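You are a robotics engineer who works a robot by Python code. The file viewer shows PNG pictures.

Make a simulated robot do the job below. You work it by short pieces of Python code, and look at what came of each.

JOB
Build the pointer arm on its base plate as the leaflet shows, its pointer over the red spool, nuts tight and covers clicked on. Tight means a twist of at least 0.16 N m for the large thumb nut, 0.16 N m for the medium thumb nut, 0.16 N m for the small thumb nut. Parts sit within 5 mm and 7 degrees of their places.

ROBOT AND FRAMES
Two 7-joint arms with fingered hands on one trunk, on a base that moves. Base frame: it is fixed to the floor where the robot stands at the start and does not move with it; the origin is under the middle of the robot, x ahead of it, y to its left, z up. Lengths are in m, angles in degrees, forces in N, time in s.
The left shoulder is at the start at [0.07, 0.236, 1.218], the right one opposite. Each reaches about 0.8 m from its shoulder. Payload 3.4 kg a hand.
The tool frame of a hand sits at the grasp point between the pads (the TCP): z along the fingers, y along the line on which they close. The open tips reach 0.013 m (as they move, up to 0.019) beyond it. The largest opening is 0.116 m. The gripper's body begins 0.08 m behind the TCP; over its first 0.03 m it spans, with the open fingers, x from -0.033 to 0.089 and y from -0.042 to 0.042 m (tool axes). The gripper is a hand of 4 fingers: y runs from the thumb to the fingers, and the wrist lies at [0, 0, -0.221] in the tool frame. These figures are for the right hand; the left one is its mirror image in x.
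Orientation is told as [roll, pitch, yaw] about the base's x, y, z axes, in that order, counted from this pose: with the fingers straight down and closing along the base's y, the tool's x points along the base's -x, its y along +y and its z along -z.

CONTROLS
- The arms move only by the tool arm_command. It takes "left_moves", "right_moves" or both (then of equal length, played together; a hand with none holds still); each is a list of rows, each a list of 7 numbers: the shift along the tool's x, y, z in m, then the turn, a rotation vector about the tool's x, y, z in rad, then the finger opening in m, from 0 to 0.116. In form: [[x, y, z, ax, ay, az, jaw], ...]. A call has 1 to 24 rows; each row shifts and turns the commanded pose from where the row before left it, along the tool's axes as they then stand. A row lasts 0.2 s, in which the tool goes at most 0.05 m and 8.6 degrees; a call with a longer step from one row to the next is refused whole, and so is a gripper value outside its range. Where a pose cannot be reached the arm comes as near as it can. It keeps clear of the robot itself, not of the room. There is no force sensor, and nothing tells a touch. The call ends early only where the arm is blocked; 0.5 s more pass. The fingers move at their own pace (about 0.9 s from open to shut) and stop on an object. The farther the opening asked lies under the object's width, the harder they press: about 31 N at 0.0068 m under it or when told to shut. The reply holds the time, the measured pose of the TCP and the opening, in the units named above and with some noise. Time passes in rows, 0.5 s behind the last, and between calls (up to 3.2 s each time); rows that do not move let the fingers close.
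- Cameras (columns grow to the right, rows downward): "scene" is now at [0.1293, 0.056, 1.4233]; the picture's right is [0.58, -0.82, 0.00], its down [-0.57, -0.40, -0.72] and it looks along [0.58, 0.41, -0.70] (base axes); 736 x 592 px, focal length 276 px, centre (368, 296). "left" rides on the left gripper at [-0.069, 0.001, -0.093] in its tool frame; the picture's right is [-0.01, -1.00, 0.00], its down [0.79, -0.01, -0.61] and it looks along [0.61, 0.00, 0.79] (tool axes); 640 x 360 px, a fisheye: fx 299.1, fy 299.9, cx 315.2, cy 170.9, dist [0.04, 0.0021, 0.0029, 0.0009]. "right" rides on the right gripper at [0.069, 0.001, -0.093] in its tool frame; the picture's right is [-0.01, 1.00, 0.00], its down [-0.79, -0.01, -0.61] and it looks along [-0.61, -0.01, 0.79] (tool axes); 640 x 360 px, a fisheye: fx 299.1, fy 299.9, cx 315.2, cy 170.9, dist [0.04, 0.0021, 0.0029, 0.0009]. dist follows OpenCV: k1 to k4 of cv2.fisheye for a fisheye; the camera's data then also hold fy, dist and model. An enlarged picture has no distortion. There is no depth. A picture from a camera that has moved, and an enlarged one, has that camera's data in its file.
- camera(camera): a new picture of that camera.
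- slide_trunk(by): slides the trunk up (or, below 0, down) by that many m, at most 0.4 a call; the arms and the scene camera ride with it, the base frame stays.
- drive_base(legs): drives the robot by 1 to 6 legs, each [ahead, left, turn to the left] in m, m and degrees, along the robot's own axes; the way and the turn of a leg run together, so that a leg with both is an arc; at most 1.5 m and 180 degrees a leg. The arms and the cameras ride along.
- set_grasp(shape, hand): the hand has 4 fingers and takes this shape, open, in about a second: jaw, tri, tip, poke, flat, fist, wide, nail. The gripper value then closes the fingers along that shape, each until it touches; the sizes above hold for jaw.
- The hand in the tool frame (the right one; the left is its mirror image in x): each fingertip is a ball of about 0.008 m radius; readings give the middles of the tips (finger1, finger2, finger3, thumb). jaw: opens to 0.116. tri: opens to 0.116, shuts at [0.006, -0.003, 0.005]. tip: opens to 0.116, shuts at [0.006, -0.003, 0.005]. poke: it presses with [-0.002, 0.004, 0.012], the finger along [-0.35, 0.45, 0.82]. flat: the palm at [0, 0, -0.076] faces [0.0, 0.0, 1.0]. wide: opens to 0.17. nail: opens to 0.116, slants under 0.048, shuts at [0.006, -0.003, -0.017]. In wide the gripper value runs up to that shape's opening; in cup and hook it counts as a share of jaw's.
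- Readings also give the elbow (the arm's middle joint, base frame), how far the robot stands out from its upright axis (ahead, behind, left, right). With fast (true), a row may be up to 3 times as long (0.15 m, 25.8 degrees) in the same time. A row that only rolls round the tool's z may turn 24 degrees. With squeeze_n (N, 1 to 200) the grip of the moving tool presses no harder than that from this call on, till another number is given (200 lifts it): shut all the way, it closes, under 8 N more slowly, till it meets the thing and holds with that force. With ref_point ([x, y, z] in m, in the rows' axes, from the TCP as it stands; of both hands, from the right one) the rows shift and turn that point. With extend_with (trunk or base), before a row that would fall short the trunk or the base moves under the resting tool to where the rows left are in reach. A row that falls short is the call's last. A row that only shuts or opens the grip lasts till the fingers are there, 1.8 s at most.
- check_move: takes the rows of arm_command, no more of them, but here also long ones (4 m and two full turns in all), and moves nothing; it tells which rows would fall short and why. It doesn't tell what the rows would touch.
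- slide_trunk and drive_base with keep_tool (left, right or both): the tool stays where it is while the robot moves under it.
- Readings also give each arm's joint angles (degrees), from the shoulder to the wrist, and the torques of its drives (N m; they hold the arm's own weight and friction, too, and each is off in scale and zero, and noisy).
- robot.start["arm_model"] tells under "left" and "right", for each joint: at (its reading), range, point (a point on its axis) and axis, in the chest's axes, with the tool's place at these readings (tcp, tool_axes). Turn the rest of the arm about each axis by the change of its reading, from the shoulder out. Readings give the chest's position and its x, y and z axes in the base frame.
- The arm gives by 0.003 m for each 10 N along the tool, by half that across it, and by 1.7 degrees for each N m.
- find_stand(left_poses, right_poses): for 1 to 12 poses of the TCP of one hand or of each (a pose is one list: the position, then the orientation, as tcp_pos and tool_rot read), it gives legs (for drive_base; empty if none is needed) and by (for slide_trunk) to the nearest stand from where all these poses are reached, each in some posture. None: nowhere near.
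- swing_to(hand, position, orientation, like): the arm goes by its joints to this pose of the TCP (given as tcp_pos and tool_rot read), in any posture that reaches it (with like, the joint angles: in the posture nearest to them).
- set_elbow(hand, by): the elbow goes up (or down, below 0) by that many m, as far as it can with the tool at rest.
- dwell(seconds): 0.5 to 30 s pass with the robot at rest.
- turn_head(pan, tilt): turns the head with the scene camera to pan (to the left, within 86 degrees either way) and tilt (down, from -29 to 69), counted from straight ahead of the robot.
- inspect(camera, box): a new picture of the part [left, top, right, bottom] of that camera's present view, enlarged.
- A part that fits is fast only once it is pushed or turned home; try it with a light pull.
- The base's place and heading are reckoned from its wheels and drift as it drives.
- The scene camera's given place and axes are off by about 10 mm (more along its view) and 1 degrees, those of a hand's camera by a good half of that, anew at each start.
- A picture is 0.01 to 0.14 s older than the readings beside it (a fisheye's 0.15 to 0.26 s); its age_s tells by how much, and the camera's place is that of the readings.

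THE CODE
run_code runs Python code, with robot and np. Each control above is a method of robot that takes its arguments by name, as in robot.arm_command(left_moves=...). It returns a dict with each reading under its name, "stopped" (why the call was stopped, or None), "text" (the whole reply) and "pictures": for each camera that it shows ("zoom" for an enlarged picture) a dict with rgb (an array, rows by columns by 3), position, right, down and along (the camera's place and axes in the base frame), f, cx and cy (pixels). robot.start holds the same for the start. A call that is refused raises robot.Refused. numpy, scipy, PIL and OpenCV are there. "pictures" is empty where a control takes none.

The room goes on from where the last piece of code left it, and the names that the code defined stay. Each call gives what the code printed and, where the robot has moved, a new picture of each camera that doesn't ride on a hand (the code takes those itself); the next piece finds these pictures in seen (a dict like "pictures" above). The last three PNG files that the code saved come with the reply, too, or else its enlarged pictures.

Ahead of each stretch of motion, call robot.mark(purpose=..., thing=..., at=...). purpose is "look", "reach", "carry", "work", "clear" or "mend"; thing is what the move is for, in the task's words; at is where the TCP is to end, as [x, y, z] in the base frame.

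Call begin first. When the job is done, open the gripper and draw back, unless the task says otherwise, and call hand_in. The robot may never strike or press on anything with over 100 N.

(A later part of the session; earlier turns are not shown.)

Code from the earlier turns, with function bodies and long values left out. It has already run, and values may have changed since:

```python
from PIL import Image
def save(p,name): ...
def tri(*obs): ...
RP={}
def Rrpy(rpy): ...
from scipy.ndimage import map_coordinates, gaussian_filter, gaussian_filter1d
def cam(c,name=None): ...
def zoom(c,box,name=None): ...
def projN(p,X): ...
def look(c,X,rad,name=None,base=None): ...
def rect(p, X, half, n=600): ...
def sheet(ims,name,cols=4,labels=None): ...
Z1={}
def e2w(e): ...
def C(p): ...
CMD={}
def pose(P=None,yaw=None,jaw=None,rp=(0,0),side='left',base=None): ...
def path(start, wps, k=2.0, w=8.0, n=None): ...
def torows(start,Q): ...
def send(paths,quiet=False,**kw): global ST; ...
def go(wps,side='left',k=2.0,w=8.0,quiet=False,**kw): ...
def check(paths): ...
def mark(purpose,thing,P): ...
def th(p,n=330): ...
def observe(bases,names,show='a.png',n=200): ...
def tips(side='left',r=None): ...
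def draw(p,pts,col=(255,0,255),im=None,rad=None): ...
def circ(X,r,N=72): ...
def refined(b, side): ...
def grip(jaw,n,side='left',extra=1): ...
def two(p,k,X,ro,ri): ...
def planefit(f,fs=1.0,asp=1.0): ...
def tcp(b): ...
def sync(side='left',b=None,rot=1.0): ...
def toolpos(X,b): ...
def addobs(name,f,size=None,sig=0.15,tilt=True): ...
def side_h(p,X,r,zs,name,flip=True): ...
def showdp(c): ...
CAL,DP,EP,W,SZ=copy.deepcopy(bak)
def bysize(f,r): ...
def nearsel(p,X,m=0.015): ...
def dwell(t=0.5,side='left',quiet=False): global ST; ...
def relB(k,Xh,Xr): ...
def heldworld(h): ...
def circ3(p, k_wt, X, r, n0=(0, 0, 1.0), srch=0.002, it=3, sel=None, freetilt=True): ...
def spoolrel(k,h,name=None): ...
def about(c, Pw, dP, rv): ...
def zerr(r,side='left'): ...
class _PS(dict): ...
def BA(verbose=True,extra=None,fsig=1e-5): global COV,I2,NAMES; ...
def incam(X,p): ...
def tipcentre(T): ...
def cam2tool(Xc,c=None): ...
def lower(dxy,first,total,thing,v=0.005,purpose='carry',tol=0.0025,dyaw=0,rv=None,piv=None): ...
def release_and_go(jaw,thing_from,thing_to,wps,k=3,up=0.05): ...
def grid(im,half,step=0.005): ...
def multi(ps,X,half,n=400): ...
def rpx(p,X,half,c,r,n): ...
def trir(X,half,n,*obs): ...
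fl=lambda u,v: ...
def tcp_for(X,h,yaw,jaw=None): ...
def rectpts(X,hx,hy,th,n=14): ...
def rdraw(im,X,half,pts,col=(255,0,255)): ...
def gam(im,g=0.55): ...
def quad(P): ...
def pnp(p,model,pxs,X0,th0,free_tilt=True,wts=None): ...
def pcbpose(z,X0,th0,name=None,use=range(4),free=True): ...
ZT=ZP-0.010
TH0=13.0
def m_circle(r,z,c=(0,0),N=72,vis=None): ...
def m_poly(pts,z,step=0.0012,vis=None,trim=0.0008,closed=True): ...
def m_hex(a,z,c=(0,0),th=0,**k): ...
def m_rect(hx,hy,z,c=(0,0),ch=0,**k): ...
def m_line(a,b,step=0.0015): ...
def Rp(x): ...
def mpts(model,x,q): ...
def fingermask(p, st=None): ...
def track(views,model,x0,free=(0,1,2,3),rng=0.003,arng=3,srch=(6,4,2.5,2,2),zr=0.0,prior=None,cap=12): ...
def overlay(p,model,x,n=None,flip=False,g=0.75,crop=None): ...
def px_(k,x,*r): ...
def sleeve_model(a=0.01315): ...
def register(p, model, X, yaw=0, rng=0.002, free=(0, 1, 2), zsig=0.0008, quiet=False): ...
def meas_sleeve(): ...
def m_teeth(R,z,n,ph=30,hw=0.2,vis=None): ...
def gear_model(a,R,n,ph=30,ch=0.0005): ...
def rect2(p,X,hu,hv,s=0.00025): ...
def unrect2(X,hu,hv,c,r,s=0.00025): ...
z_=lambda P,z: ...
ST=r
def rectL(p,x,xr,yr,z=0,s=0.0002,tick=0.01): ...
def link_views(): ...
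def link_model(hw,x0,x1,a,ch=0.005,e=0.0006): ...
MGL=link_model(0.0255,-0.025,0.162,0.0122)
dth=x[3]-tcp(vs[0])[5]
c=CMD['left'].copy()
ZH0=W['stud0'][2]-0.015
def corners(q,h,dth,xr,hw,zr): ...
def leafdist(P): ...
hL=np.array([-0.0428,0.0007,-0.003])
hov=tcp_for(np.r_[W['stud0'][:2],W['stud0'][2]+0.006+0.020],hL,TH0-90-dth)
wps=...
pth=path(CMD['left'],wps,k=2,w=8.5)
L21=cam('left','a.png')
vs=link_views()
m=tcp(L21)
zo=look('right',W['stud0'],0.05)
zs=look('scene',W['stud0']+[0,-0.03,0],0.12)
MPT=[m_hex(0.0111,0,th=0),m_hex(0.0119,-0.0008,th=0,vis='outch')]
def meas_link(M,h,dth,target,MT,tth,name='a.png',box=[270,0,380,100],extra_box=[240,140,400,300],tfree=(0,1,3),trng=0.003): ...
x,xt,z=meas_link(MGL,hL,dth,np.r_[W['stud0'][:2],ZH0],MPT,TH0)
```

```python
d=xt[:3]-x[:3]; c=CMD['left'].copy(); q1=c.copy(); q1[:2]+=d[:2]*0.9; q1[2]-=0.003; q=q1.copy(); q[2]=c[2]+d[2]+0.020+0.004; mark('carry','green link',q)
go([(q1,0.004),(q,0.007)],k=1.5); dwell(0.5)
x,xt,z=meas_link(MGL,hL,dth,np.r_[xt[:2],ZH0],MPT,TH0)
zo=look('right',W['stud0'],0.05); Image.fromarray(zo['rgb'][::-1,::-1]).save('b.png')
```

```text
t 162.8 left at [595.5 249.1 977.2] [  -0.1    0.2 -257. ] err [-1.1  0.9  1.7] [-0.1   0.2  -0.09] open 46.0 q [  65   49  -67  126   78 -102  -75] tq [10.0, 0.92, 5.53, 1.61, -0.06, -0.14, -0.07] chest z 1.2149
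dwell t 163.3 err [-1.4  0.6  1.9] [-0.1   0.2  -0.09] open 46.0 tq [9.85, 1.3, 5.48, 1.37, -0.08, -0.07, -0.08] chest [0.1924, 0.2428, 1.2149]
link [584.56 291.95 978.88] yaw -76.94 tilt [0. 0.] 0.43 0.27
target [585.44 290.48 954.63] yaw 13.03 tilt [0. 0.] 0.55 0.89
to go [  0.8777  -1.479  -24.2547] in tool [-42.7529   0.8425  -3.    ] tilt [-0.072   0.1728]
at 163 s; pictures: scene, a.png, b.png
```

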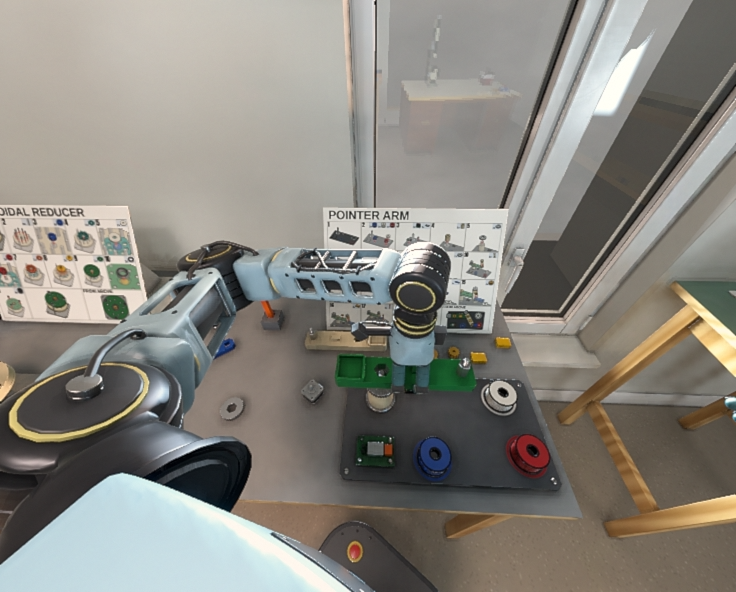

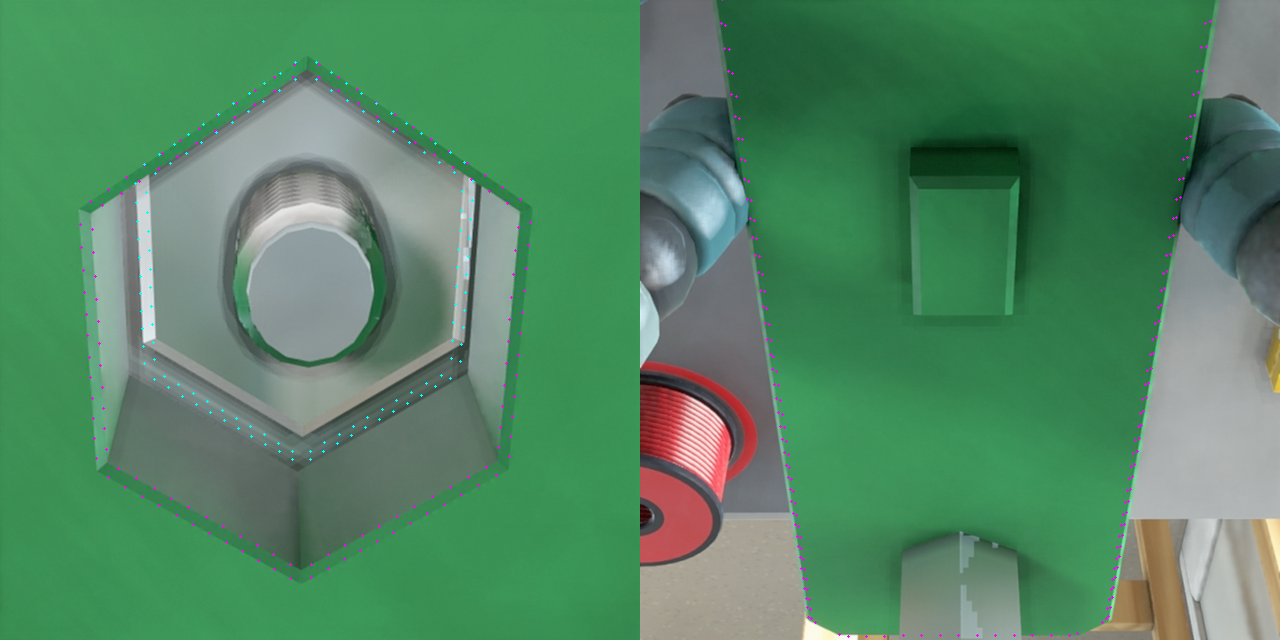

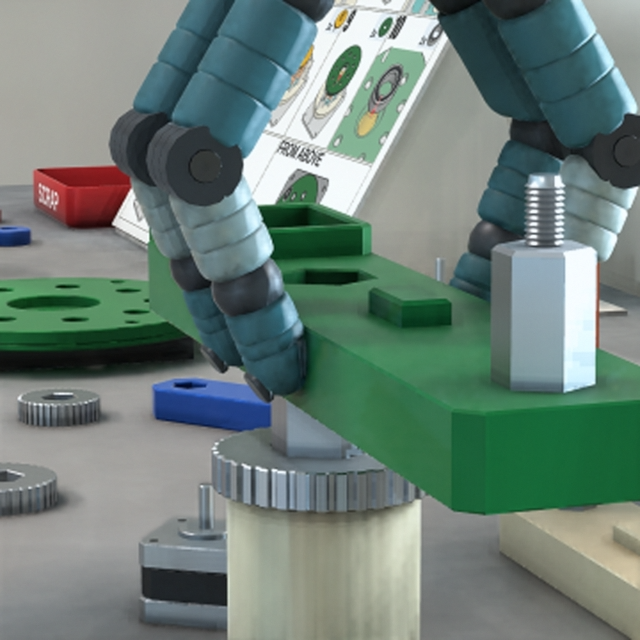

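```python
MPT=[m_hex(0.0111,0,th=0),m_hex(0.0119,-0.0008,th=0,vis='outch'),m_circle(0.004,0.015,N=60),m_circle(0.0049,0.014,N=60,vis='outch')]
x,xt,z=meas_link(MGL,hL,dth,np.r_[x[:2]+[0.0007,0.0005],ZH0],MPT,TH0,trng=0.0008)
```

```text
link [584.56 291.95 978.88] yaw -76.94 tilt [0. 0.] 0.42 0.27
target [584.92 292.69 954.63] yaw 12.83 tilt [0. 0.] 0.77 0.64
to go [  0.3561   0.7349 -24.2547] in tool [-42.7526   0.8428  -3.    ] tilt [-0.072   0.1728]
at 163 s; pictures: a.png
```

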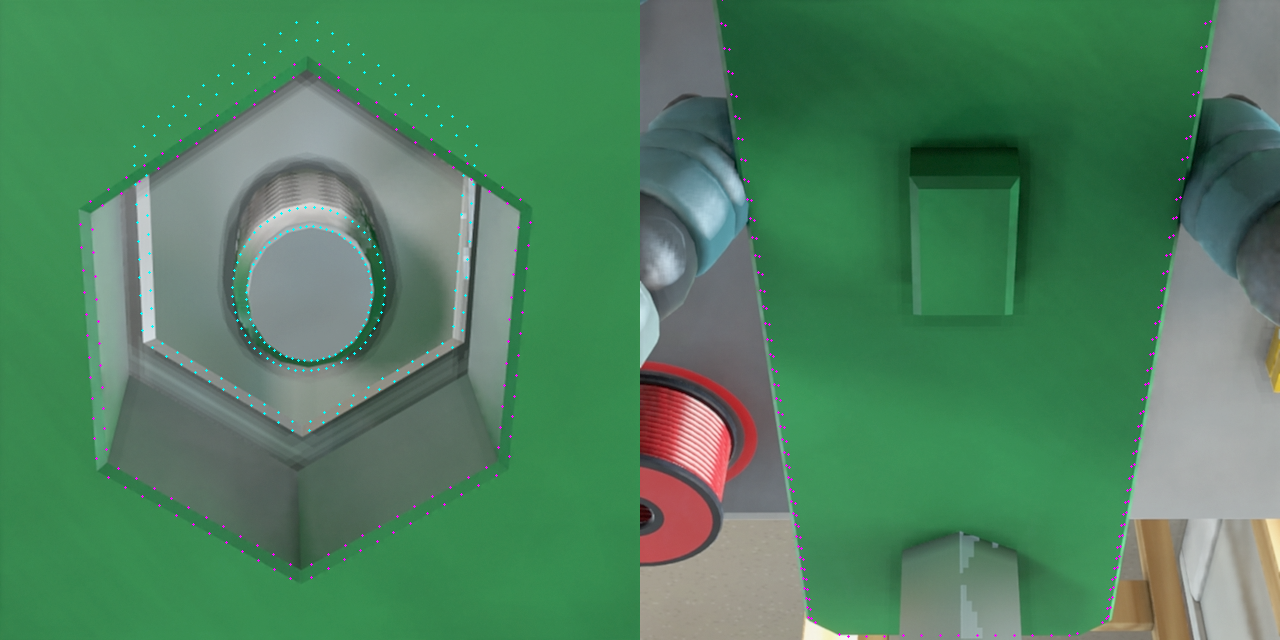

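```python
ok=lower(np.array([0.0002,0.0003]),0.009,0.0242,'green link',v=0.003,tol=0.0028); dwell(0.5)
z=zoom('left',[270,0,380,100]); save(z,'a.png')
zo=look('right',W['stud0']-[0,0,0.02],0.05); zs=look('scene',W['stud0']+[0,-0.03,-0.02],0.12); sheet([zo['rgb'][::-1,::-1],zs['rgb']],'b.png',2)
```

```text
t 164.6 left at [596.2 250.3 966.9] [   0.     0.2 -257. ] err [-0.5  1.8  0.4] [ 0.    0.2  -0.09] open 46.1 q [  64   49  -68  125   77 -101  -75] tq [9.66, 2.11, 5.53, 1.38, -0.28, 0.15, -0.03] chest z 1.2149
t 166.2 left at [595.5 250.5 951.6] [   0.     0.1 -257. ] err [-1.3  2.   0.3] [ 0.    0.1  -0.09] open 46.1 q [ 62  49 -69 125  75 -99 -75] tq [9.81, 1.68, 5.77, 1.46, -0.36, 0.21, -0.08] chest z 1.2149
dz at end -1.6
dwell t 166.7 err [-1.4  2.   0.4] [-0.1   0.2  -0.09] open 46.1 tq [10.2, 1.82, 5.72, 1.77, -0.09, 0.1, -0.08] chest [0.1923, 0.243, 1.2149]
at 167 s; pictures: scene, a.png, b.png
```

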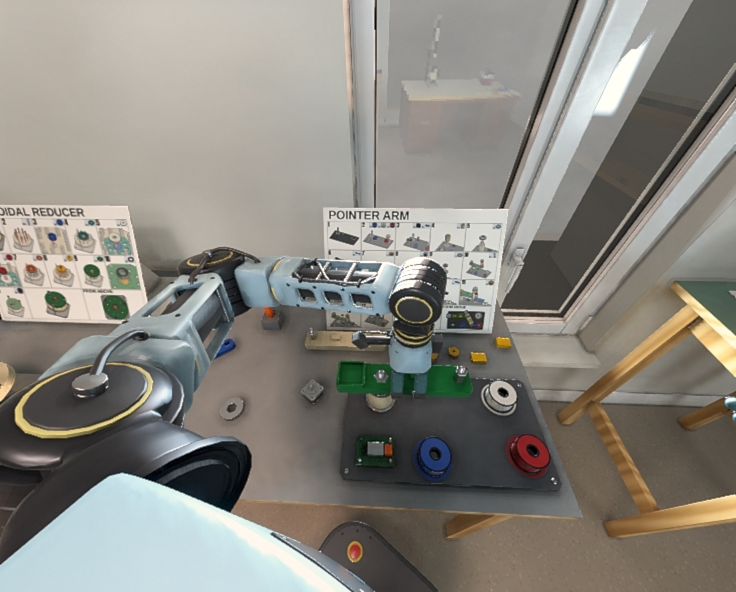

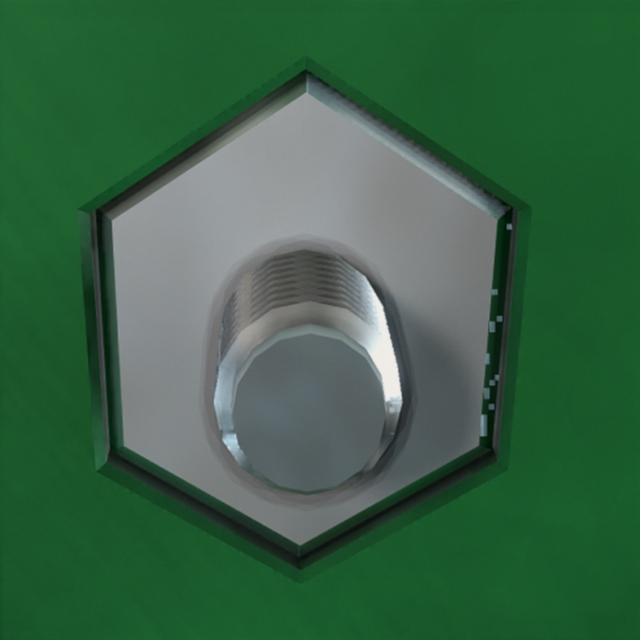

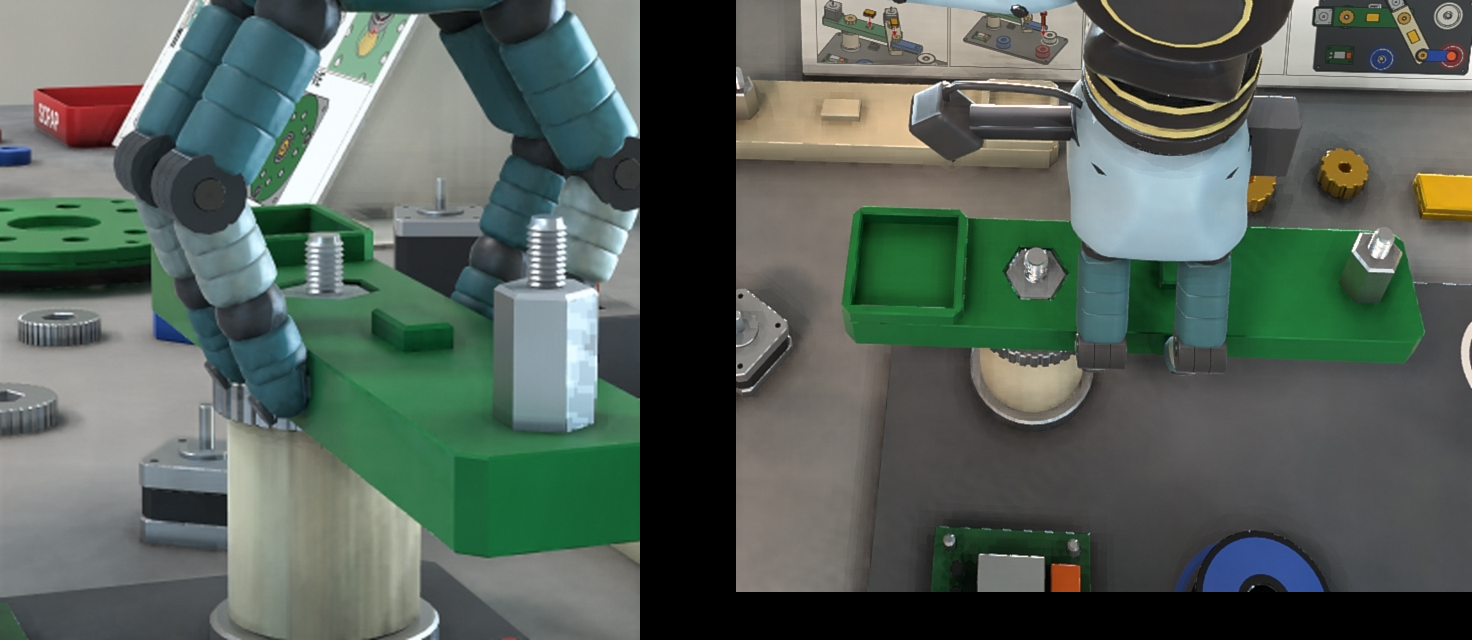

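```python
c=CMD['left'].copy(); q=c.copy(); q[2]-=0.0012; mark('work','green link',q)
send({'left':np.array([q])}); 
Xn=np.r_[RP['nutL'][:2],ZT+0.012]; Z1['nutL','L22']=look('left',Xn,0.025); Z1['nutL','R22']=look('right',Xn,0.02)
ks=['L11','L18','L22','S20','right','scene']
sheet([grid(rect(Z1['nutL',k],Xn,0.028,400),0.028) for k in ks],'a.png',3,ks)
zo=look('right',np.r_[RP['nutM'][:2],ZT+0.01],0.06); Image.fromarray(zo['rgb'][::-1,::-1]).save('b.png')
```

```text
t 167.1 left at [595.2 250.2 952.2] [  -0.1    0.2 -257. ] err [-1.5  1.7  2.1] [-0.1   0.2  -0.09] open 46.1 q [ 62  50 -69 125  75 -99 -76] tq [9.12, 2.05, 4.91, 0.97, -0.34, 0.09, -0.13] chest z 1.215
at 167 s; pictures: scene, a.png, b.png
```

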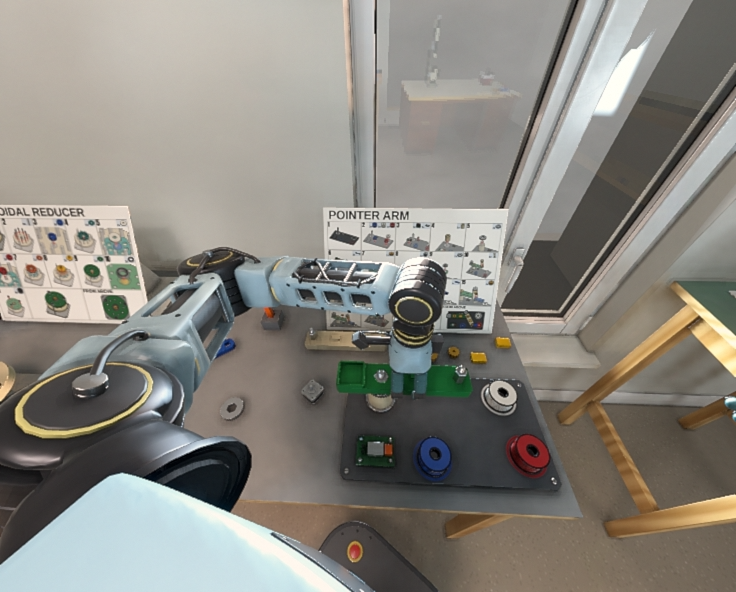

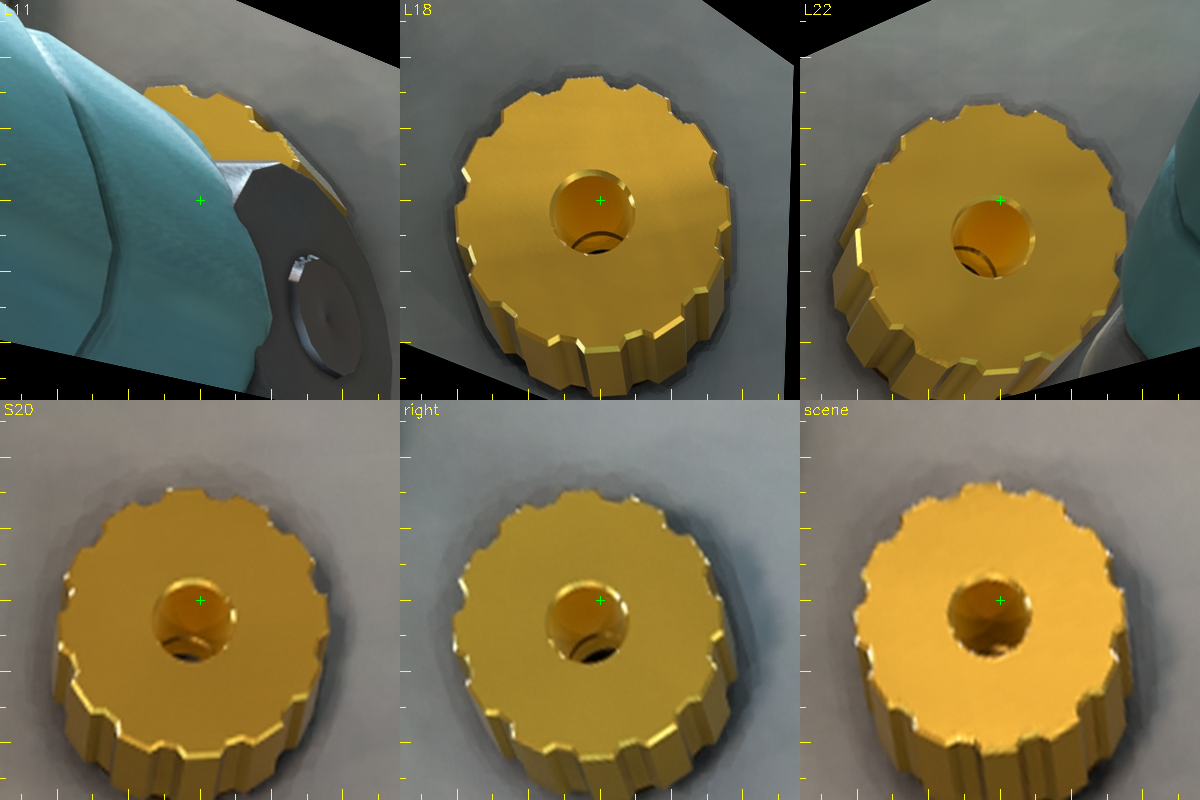

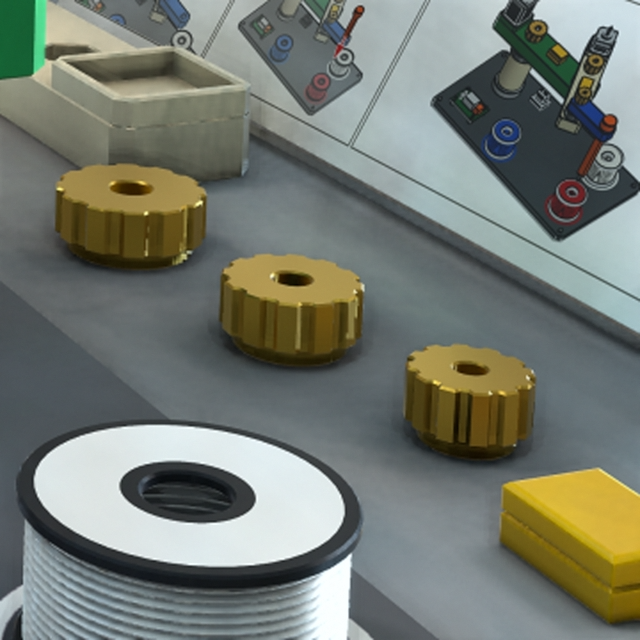

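```python
X,e=tri(*[(C(Z1['nutL',k]),*rpx(Z1['nutL',k],Xn,0.028,c_,r_,400)) for k,c_,r_ in (('S20',195,220),('right',187,222),('scene',190,215),('L22',193,237))],(C(zo),*fl(131,187))); print(X,e,X[2]-ZT); W['nutL']=X
sync('left'); c=CMD['left'].copy(); hov=pose(W['nutL']+[0,0,0.035],-77,0.036)
wps=[(pose(c[:3]+[0,0,0.065],jaw=0.060),0.025),(pose([hov[0],hov[1],1.02],-80,0.036),0.04),(pose(hov[:3]+[0,0,0.02],-77,0.036),0.035),(hov,0.012)]
c[6]=0.06; pth=path(c,wps,k=2,w=8.5); print(len(pth)); check({'left':pth})
```

```text
[0.7005 0.2679 0.8653] [0.0002, 0.0003, 0.0003, 0.002, 0.0015] 0.01606959746519565
30
check 30 rows: every row is in reach
left fingertips at the last pose, as now bent (base frame): [[0.736, 0.25, 0.896], [0.728, 0.288, 0.895], [0.669, 0.274, 0.896], [0.677, 0.237, 0.896]]
at 167 s; pictures: scene
```

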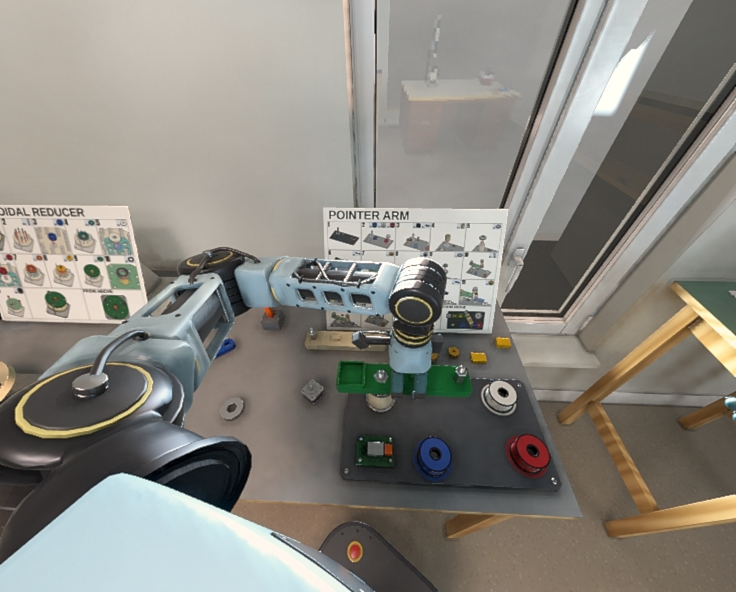

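```python
def release_and_go(jaw,thing_from,thing_to,wps,k=3,up=0.05,w=8.0,**kw):
    c=CMD['left'].copy(); mark('clear',thing_from,c[:3]+[0,0,up]); op=c.copy(); op[6]=jaw
    send({'left':np.array([op])},quiet=True)
    mark('reach',thing_to,wps[-1][0]); pth=path(CMD['left'],wps,k,w); 
    if len(pth)>24: print('long path',len(pth))
    if w>8.6: kw['fast']=True
    return send({'left':pth},**kw)
r=release_and_go(0.060,'green link','large thumb nut',wps,k=2,w=14); dwell(0.5)
L23=cam('left','a.png'); z=look('left',W['nutL'],0.026); Image.fromarray(grid(rect(z,W['nutL'],0.024,640),0.024)).save('b.png')
zo=look('right',W['stud0']+[0.015,-0.06,-0.01],0.07); zs=look('scene',W['stud0']+[0,-0.03,-0.02],0.12); sheet([zo['rgb'][::-1,::-1],zs['rgb']],'c.png',2)
```

```text
t 173.2 left at [700.3 266.2 901.3] [  0.2  -0.1 -76.8] err [-0.2 -1.6  1. ] [ 0.2 -0.1  0.2] open 36.6 q [ 59  47 -69 102  70 -92  84] tq [10.62, 2.93, 5.7, 1.31, -0.01, 0.03, -0.12] chest z 1.2191
dwell t 173.7 err [ 0.4 -1.1  1. ] [ 0.2 -0.1  0.2] open 36.6 tq [10.99, 2.56, 5.67, 1.87, -0.04, -0.06, -0.08] chest [0.192, 0.2434, 1.2191]
at 174 s; pictures: scene, a.png, b.png, c.png
```

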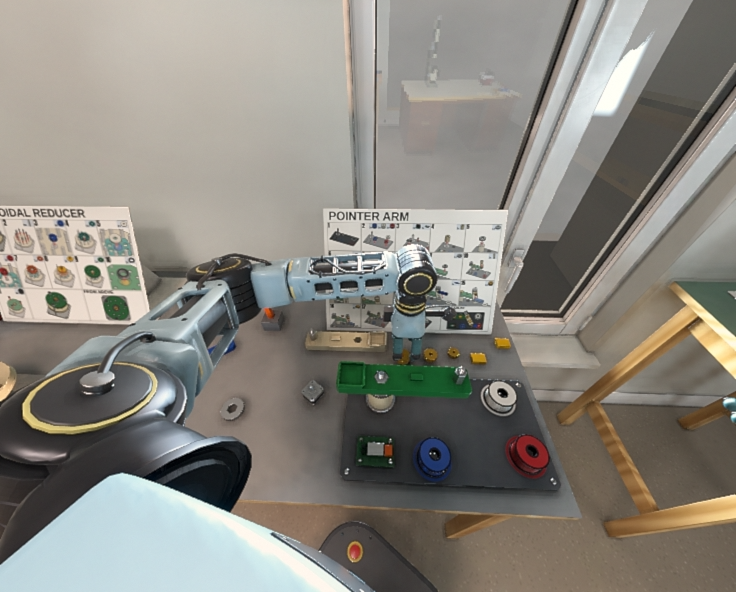

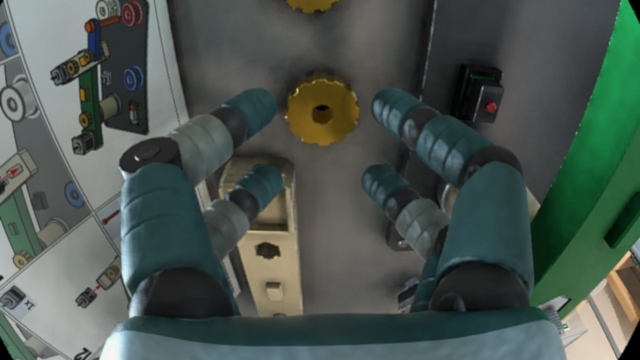

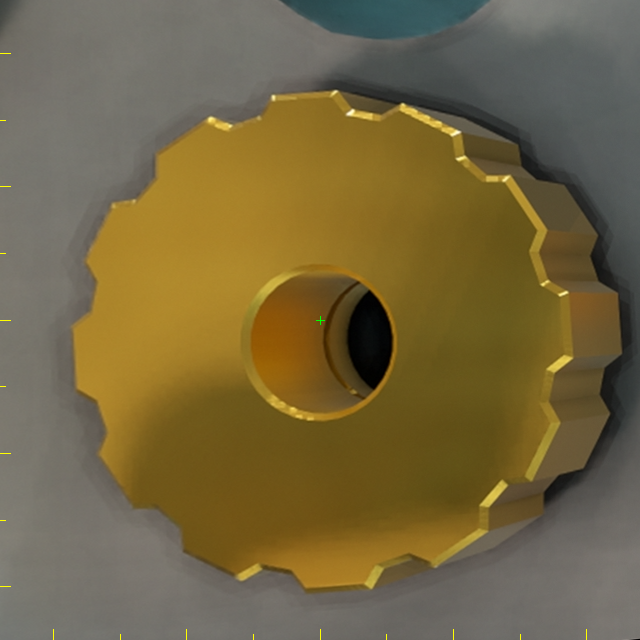

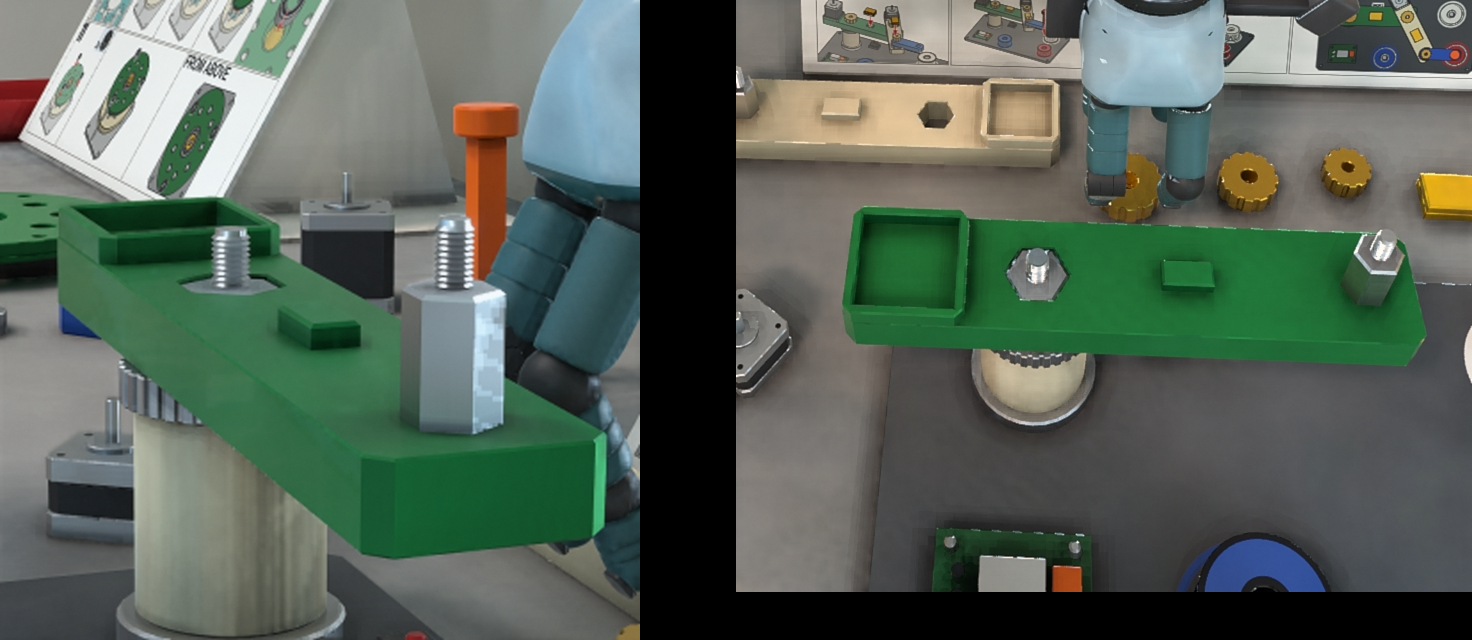

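```python
import inspect as _i
names=['cam','zoom','look','C','projN','onz','tri','rect','unrect','rpx','rect2','rectL','grid','rdraw','draw','circ','gam','sheet','save','tips','tipcentre','fit','coarse','circ3','pnp','track','overlay','px_','Rp','m_circle','m_hex','m_rect','m_poly','m_line','m_teeth','gear_model','link_model','register','meas_gear','meas_link','link_views','observe','addobs','addpx','BA','tcp','toolpos','sync','pose','tcp_for','about','path','check','send','go','grip','dwell','zerr','lower','release_and_go','mark','corners','leafdist','margin','show','uv','fl']
pl=cam('left','a.png'); ps=cam('scene','b.png'); pr=cam('right')
from PIL import Image
Image.fromarray(pr['rgb'][::-1,::-1]).save('c.png')
print(pl.keys()); print(np.round(tcp(pl),4) if True else '')
print({k:np.round(np.array(v)*1000,1).tolist() for k,v in W.items() if np.size(v)==3})
```

```text
dict_keys(['position', 'right', 'down', 'along', 'f', 'cx', 'cy', 'fy', 'dist', 'model', 'age_s', 'rgb', 'cam', 'ep', 'pid'])
[  0.6992   0.2671   0.901    0.0617  -0.1392 -76.8601   0.036 ]
{'spB': [403.4, 532.2, 879.2], 'spW': [370.7, 626.3, 879.2], 'spR': [354.7, 696.5, 879.2], 'pegB': [504.4, 175.6, 868.0], 'pegR': [554.1, 12.5, 868.0], 'pegW': [651.9, 56.0, 868.0], 'sleeve': [437.8, 686.9, 905.2], 'btn': [398.6, 427.4, 868.0], 'ringB': [502.4, 176.6, 859.2], 'ringR': [551.8, 13.6, 859.3], 'ringW': [649.9, 56.6, 859.2], 'heldB': [404.7, 532.7, 880.3], 'h1': [474.3, 377.3, 850.8], 'plB': [502.2, 176.3, 889.2], 'plW': [649.3, 57.0, 889.2], 'sock': [624.4, 235.5, 867.2], 'plR': [551.6, 14.3, 889.2], 'can': [477.3, 409.2, 862.6], 'h0': [504.7, 392.9, 850.8], 'h2': [479.8, 440.9, 850.8], 'h3': [449.5, 425.3, 850.8], 'p0': [508.7, 256.3, 873.0], 'p1': [475.6, 248.7, 873.0], 'p2': [496.7, 308.8, 872.9], 'p3':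 [463.6, 301.1, 873.0], 'collar': [585.4, 293.1, 869.4], 'stud0': [585.4, 293.1, 969.6], 'hex0': [585.1, 293.1, 953.7], 'gHole': [805.0, 656.6, 869.3], 'nutL': [700.5, 267.9, 865.3]}
at 174 s; pictures: a.png, b.png, c.png
```

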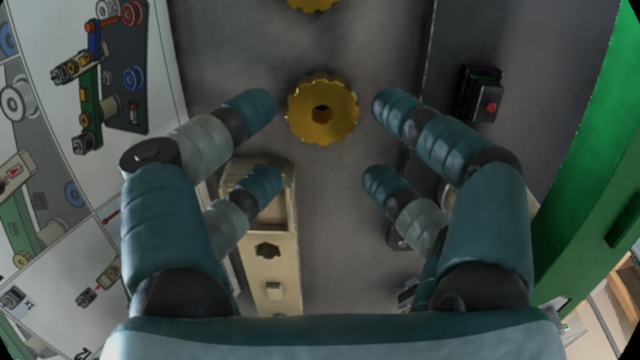

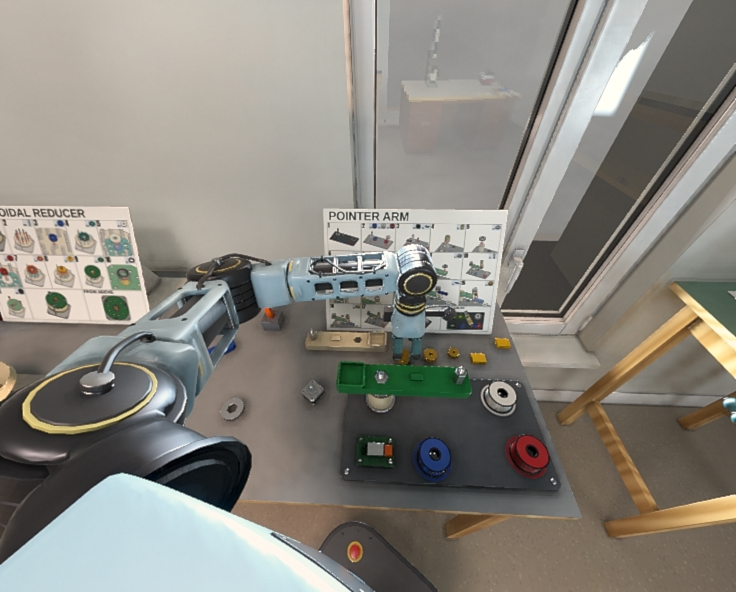

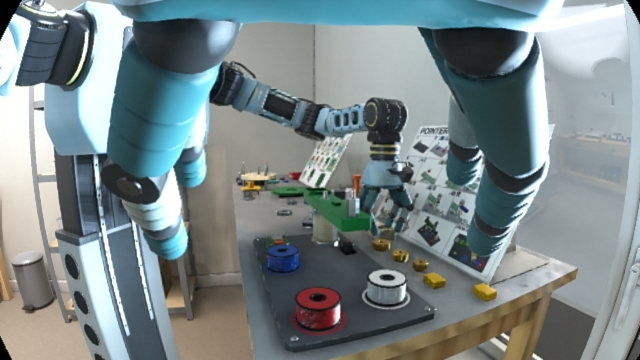

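```python
z=look('left',W['nutL'],0.026,'a.png')
zs=look('scene',W['nutL']-[0,0,0.008],0.03,'b.png')
zr_=look('right',W['nutL']-[0,0,0.008],0.04)
Image.fromarray(zr_['rgb'][::-1,::-1]).save('c.png')
```

```text
at 174 s; pictures: a.png, b.png, c.png
```

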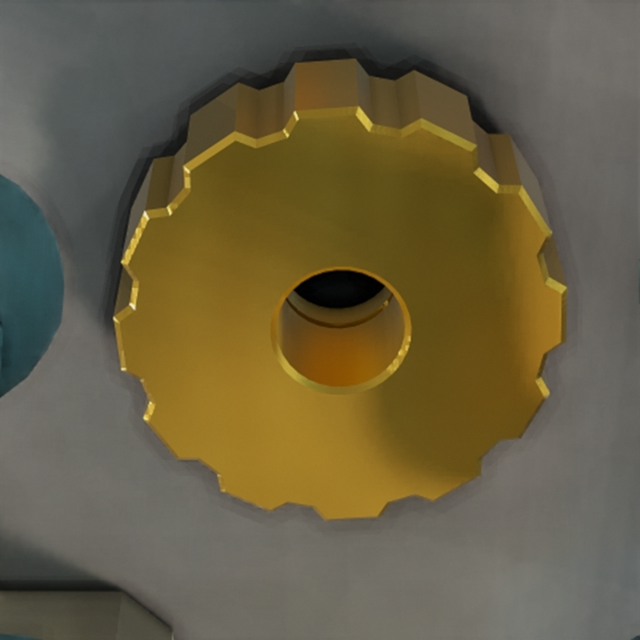

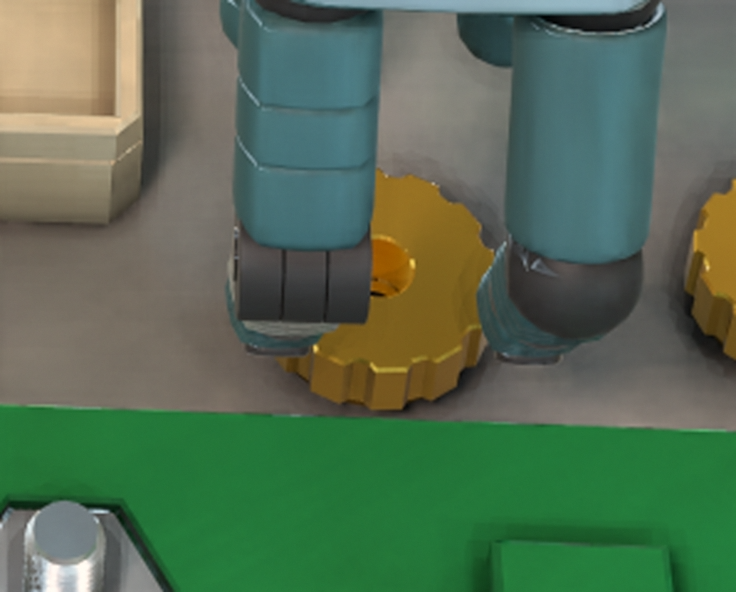

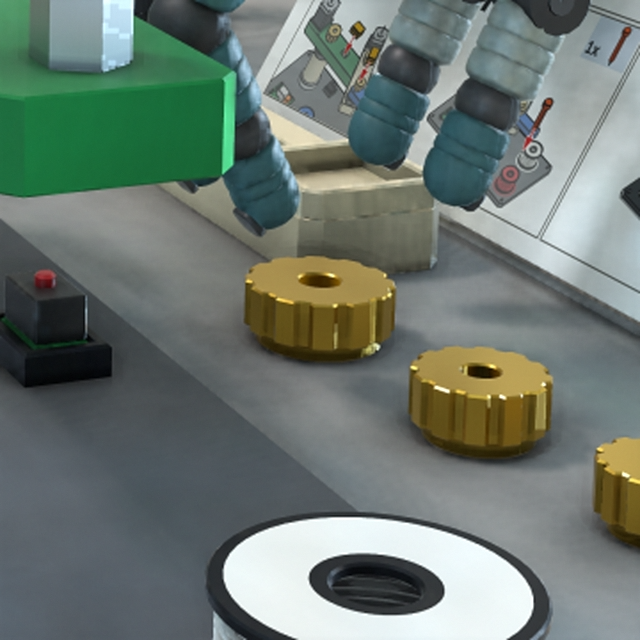

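```python
X=W['nutL'].copy()
im=rect(z,X,0.024,640); 
def teeth_phase(p,X,R,n=12):
    t=np.radians(np.arange(0,360,0.5)); q=C(p); out=[]
    g=gaussian_filter(gam(p['rgb'],0.7).astype(np.float32),(1,1,0))
    pts=X+np.c_[np.cos(t),np.sin(t),0*t]*R; a=projN(q,pts)
    val=np.stack([map_coordinates(g[...,c],[a[:,1],a[:,0]],order=1) for c in range(3)],-1); y=val[:,0]-val[:,2]
    v=q['position']-X; far=(np.cos(t)*v[0]+np.sin(t)*v[1])<0
    y=(y-y[far].mean())*far; return np.degrees(np.angle((y*np.exp(1j*n*t)).sum()))/n
Mb=[m_circle(0.0059,0,N=48)]
x,mad,us=track(z,Mb,np.r_[X+[-0.0016,-0.0004,0],0],free=(0,1),rng=0.002,arng=0); px_('bore',x,mad,us)
ph=teeth_phase(z,x[:3],0.0182); print(ph)
for R in (0.0186,0.019,0.0194):
    MNL=[m_circle(0.0059,0,N=48),m_teeth(R,-0.0005,12,ph=0,hw=0.2,vis='in'),m_teeth(R-0.0005,0,12,ph=0,hw=0.2,vis='out')]
    x2,mad,us=track(z,MNL,np.r_[x[:3],ph],free=(0,1,2,3),rng=0,arng=0); px_('R %.1f'%(R*1000),x2,mad,us)
MNL=[m_circle(0.0059,0,N=48),m_teeth(0.019,-0.0005,12,ph=0,hw=0.2,vis='in'),m_teeth(0.0185,0,12,ph=0,hw=0.2,vis='out')]
x2,mad,us=track(z,MNL,np.r_[x[:3],ph],free=(0,1,2,3),rng=0,arng=0)
print(toolpos(x2[:3],z)*1000, tcp(z))
x3,mad,us=track(zr_,[m_circle(0.0059,0,N=48)],np.r_[x2[:4]],free=(0,1),rng=0.004,arng=0); px_('right',x3,mad,us)
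print(tri((C(z),*projN(C(z),x2[:3])[0]),(C(zr_),*projN(C(zr_),x3[:3])[0])))
sheet([overlay(z,MNL,x2),overlay(zr_,[m_circle(0.0059,0,N=48),m_circle(0.019,0),m_circle(0.019,-0.012,vis='out'),m_circle(0.016,-0.016,vis='out')],x3,flip=True,crop=1.4,n=640)],'a.png',2)
```

```text
bore [698.86 267.56 865.35] yaw 0.00 tilt [0. 0.] 0.18 1.0
-12.912580802466136
R 18.6 [699.04 266.92 866.59] yaw -14.04 tilt [0. 0.] 0.58 0.99
R 19.0 [710.34 237.56 926.92] yaw -2.09 tilt [0. 0.] 0.19 0.07
R 19.4 [698.87 267.5  865.46] yaw -14.03 tilt [0. 0.] 0.36 0.83
[-31.4038   4.148  -25.8058] [  0.6992   0.2671   0.901    0.0617  -0.1392 -76.8601   0.036 ]
right [706.   240.66 926.92] yaw -2.09 tilt [0. 0.] 0.47 0.65
(array([0.708 , 0.239 , 0.9265]), [0.0025, 0.0025])
at 174 s; pictures: a.png
```

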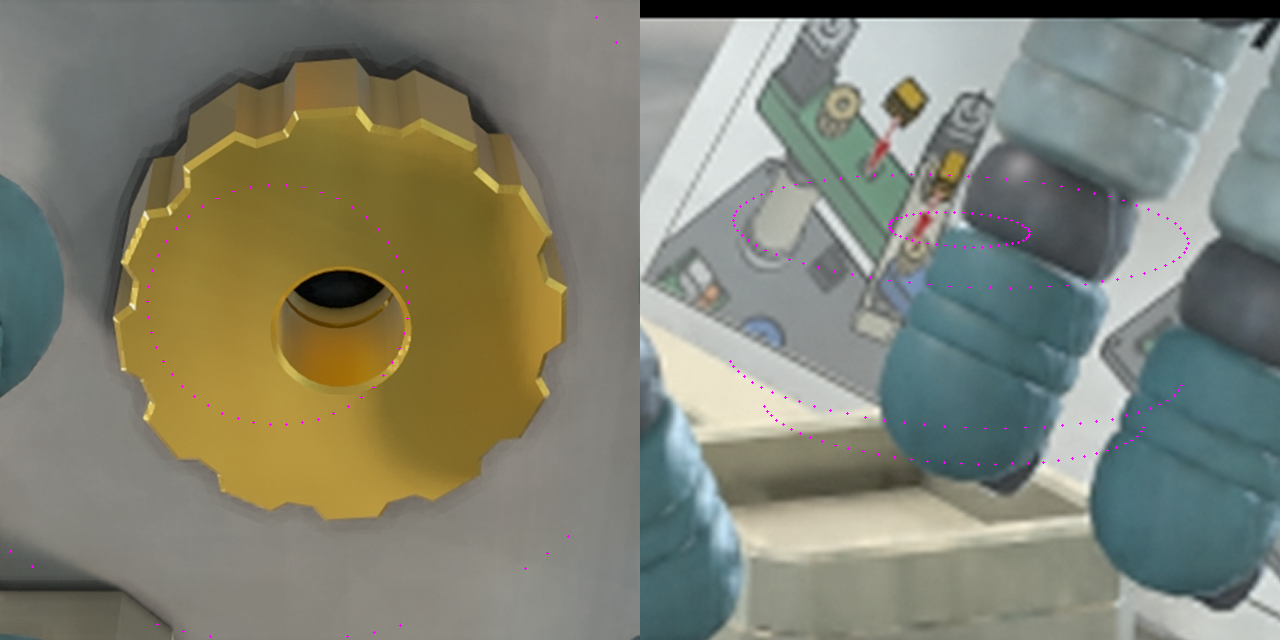

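```python
def nut_model(R,rb,n=12): return [m_circle(rb,0,N=48),m_teeth(R,-0.0005,n,ph=0,hw=0.2,vis='in'),m_teeth(R-0.0005,0,n,ph=0,hw=0.2,vis='out')]
for R in (0.0184,0.0187,0.019,0.0193):
    x2,mad,us=track(z,nut_model(R,0.0059),np.r_[x[:3],-14],free=(0,1,3),rng=0,arng=0); px_('R %.1f'%(R*1000),x2,mad,us)
MNL=nut_model(0.019,0.0059)
x2,mad,us=track(z,MNL,np.r_[x[:3],-14],free=(0,1,3),rng=0,arng=0)
print(toolpos(x2[:3],z)*1000)
x3,mad,us=track(zr_,[m_circle(0.0059,0,N=48),m_circle(0.0185,0)],np.r_[x2[:4]],free=(0,1,2),rng=0.002,arng=0,zr=0.001,prior=[0.001,0.001,0.001,1,1,1]); px_('right',x3,mad,us)
print(tri((C(z),*projN(C(z),x2[:3])[0]),(C(zr_),*projN(C(zr_),x3[:3])[0])))
sheet([overlay(z,MNL,x2),overlay(zr_,[m_circle(0.0059,0,N=48),m_circle(0.019,0),m_circle(0.019,-0.012,vis='out'),m_circle(0.016,-0.016,vis='out')],x3,flip=True,crop=1.4,n=640)],'a.png',2)
```

```text
R 18.4 [698.86 267.56 865.35] yaw -11.75 tilt [0. 0.] 0.18 0.71
R 18.7 [698.86 267.56 865.35] yaw -14.00 tilt [0. 0.] 0.35 0.96
R 19.0 [698.86 267.56 865.35] yaw -23.22 tilt [0. 0.] 0.31 0.87
R 19.3 [698.85 267.56 865.35] yaw -13.92 tilt [0. 0.] 0.25 0.73
[ 0.5687 -0.2817 35.682 ]
right [702.65 271.23 864.98] yaw -23.22 tilt [0. 0.] 0.4 0.88
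(array([0.7001, 0.2661, 0.8673]), [0.001, 0.001])
at 174 s; pictures: a.png
```

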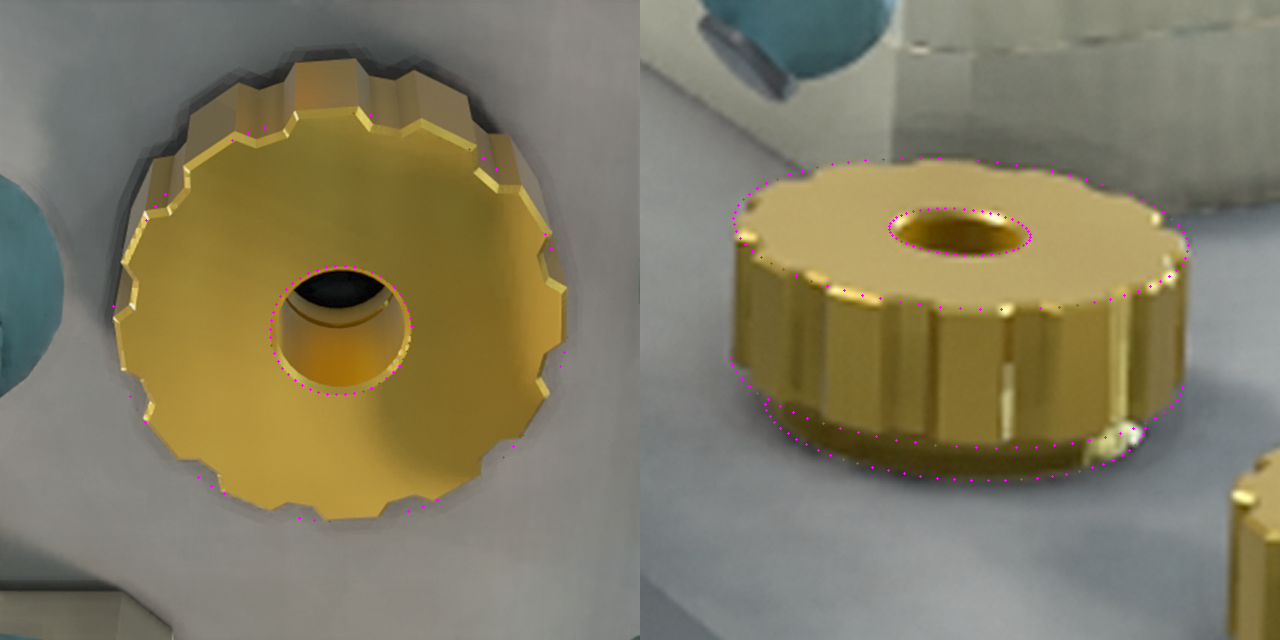

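```python
c=CMD['left'].copy(); R=Rrpy(c[3:6])
q=c.copy(); q[:3]=c[:3]+R@np.array([0.0004,-0.0002,0.0357-0.0055]); q[6]=0.030
mark('reach','large thumb nut',q)
r=go([(q,0.014)],k=2)
r=dwell(0.5)
z=look('left',x2[:3],0.03,'a.png')
xg,mad,us=track(z,MNL,np.r_[x2[:3],-14],free=(0,1),rng=0.002,arng=0); px_('nut',xg,mad,us); print(toolpos(xg[:3],z)*1000)
xg2,mad,us=track(z,MNL,np.r_[xg[:3],-14],free=(0,1,2),rng=0,arng=0,prior=[0.002,0.002,0.002,1,1,1]); px_('nut',xg2,mad,us); print(toolpos(xg2[:3],z)*1000)
zr_=look('right',W['nutL']-[0,0,0.004],0.04)
sheet([overlay(z,MNL,xg),zr_['rgb'][::-1,::-1]],'a.png',2); print(r['left_fingertips'])
```

```text
t 175.1 left at [702.  267.5 873.8] [  0.2  -0.1 -76.8] err [ 1.7 -0.7  3.7] [ 0.2 -0.1  0.2] open 29.2 q [ 57  46 -70  99  67 -88  83] tq [10.49, 2.27, 5.22, 1.96, -0.03, 0.08, -0.05] chest z 1.2191
dwell t 175.6 err [ 1.7 -0.8  3.6] [ 0.2 -0.1  0.2] open 29.2 tq [11.15, 2.68, 5.57, 2.18, 0.01, -0.01, -0.02] chest [0.192, 0.2434, 1.2191]
nut [700.12 267.85 865.35] yaw -14.00 tilt [0. 0.] 0.47 0.9
[ 1.3061 -1.1427  6.7878]
nut [699.92 268.48 864.31] yaw -14.00 tilt [0. 0.] 0.34 1.0
[ 1.9614 -1.2027  7.8237]
[[-0.0187, 0.0234, 0.0059], [0.0193, 0.0239, 0.0049], [0.0187, -0.0239, 0.0046], [-0.019, -0.0244, 0.0052]]
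at 176 s; pictures: scene, a.png
```

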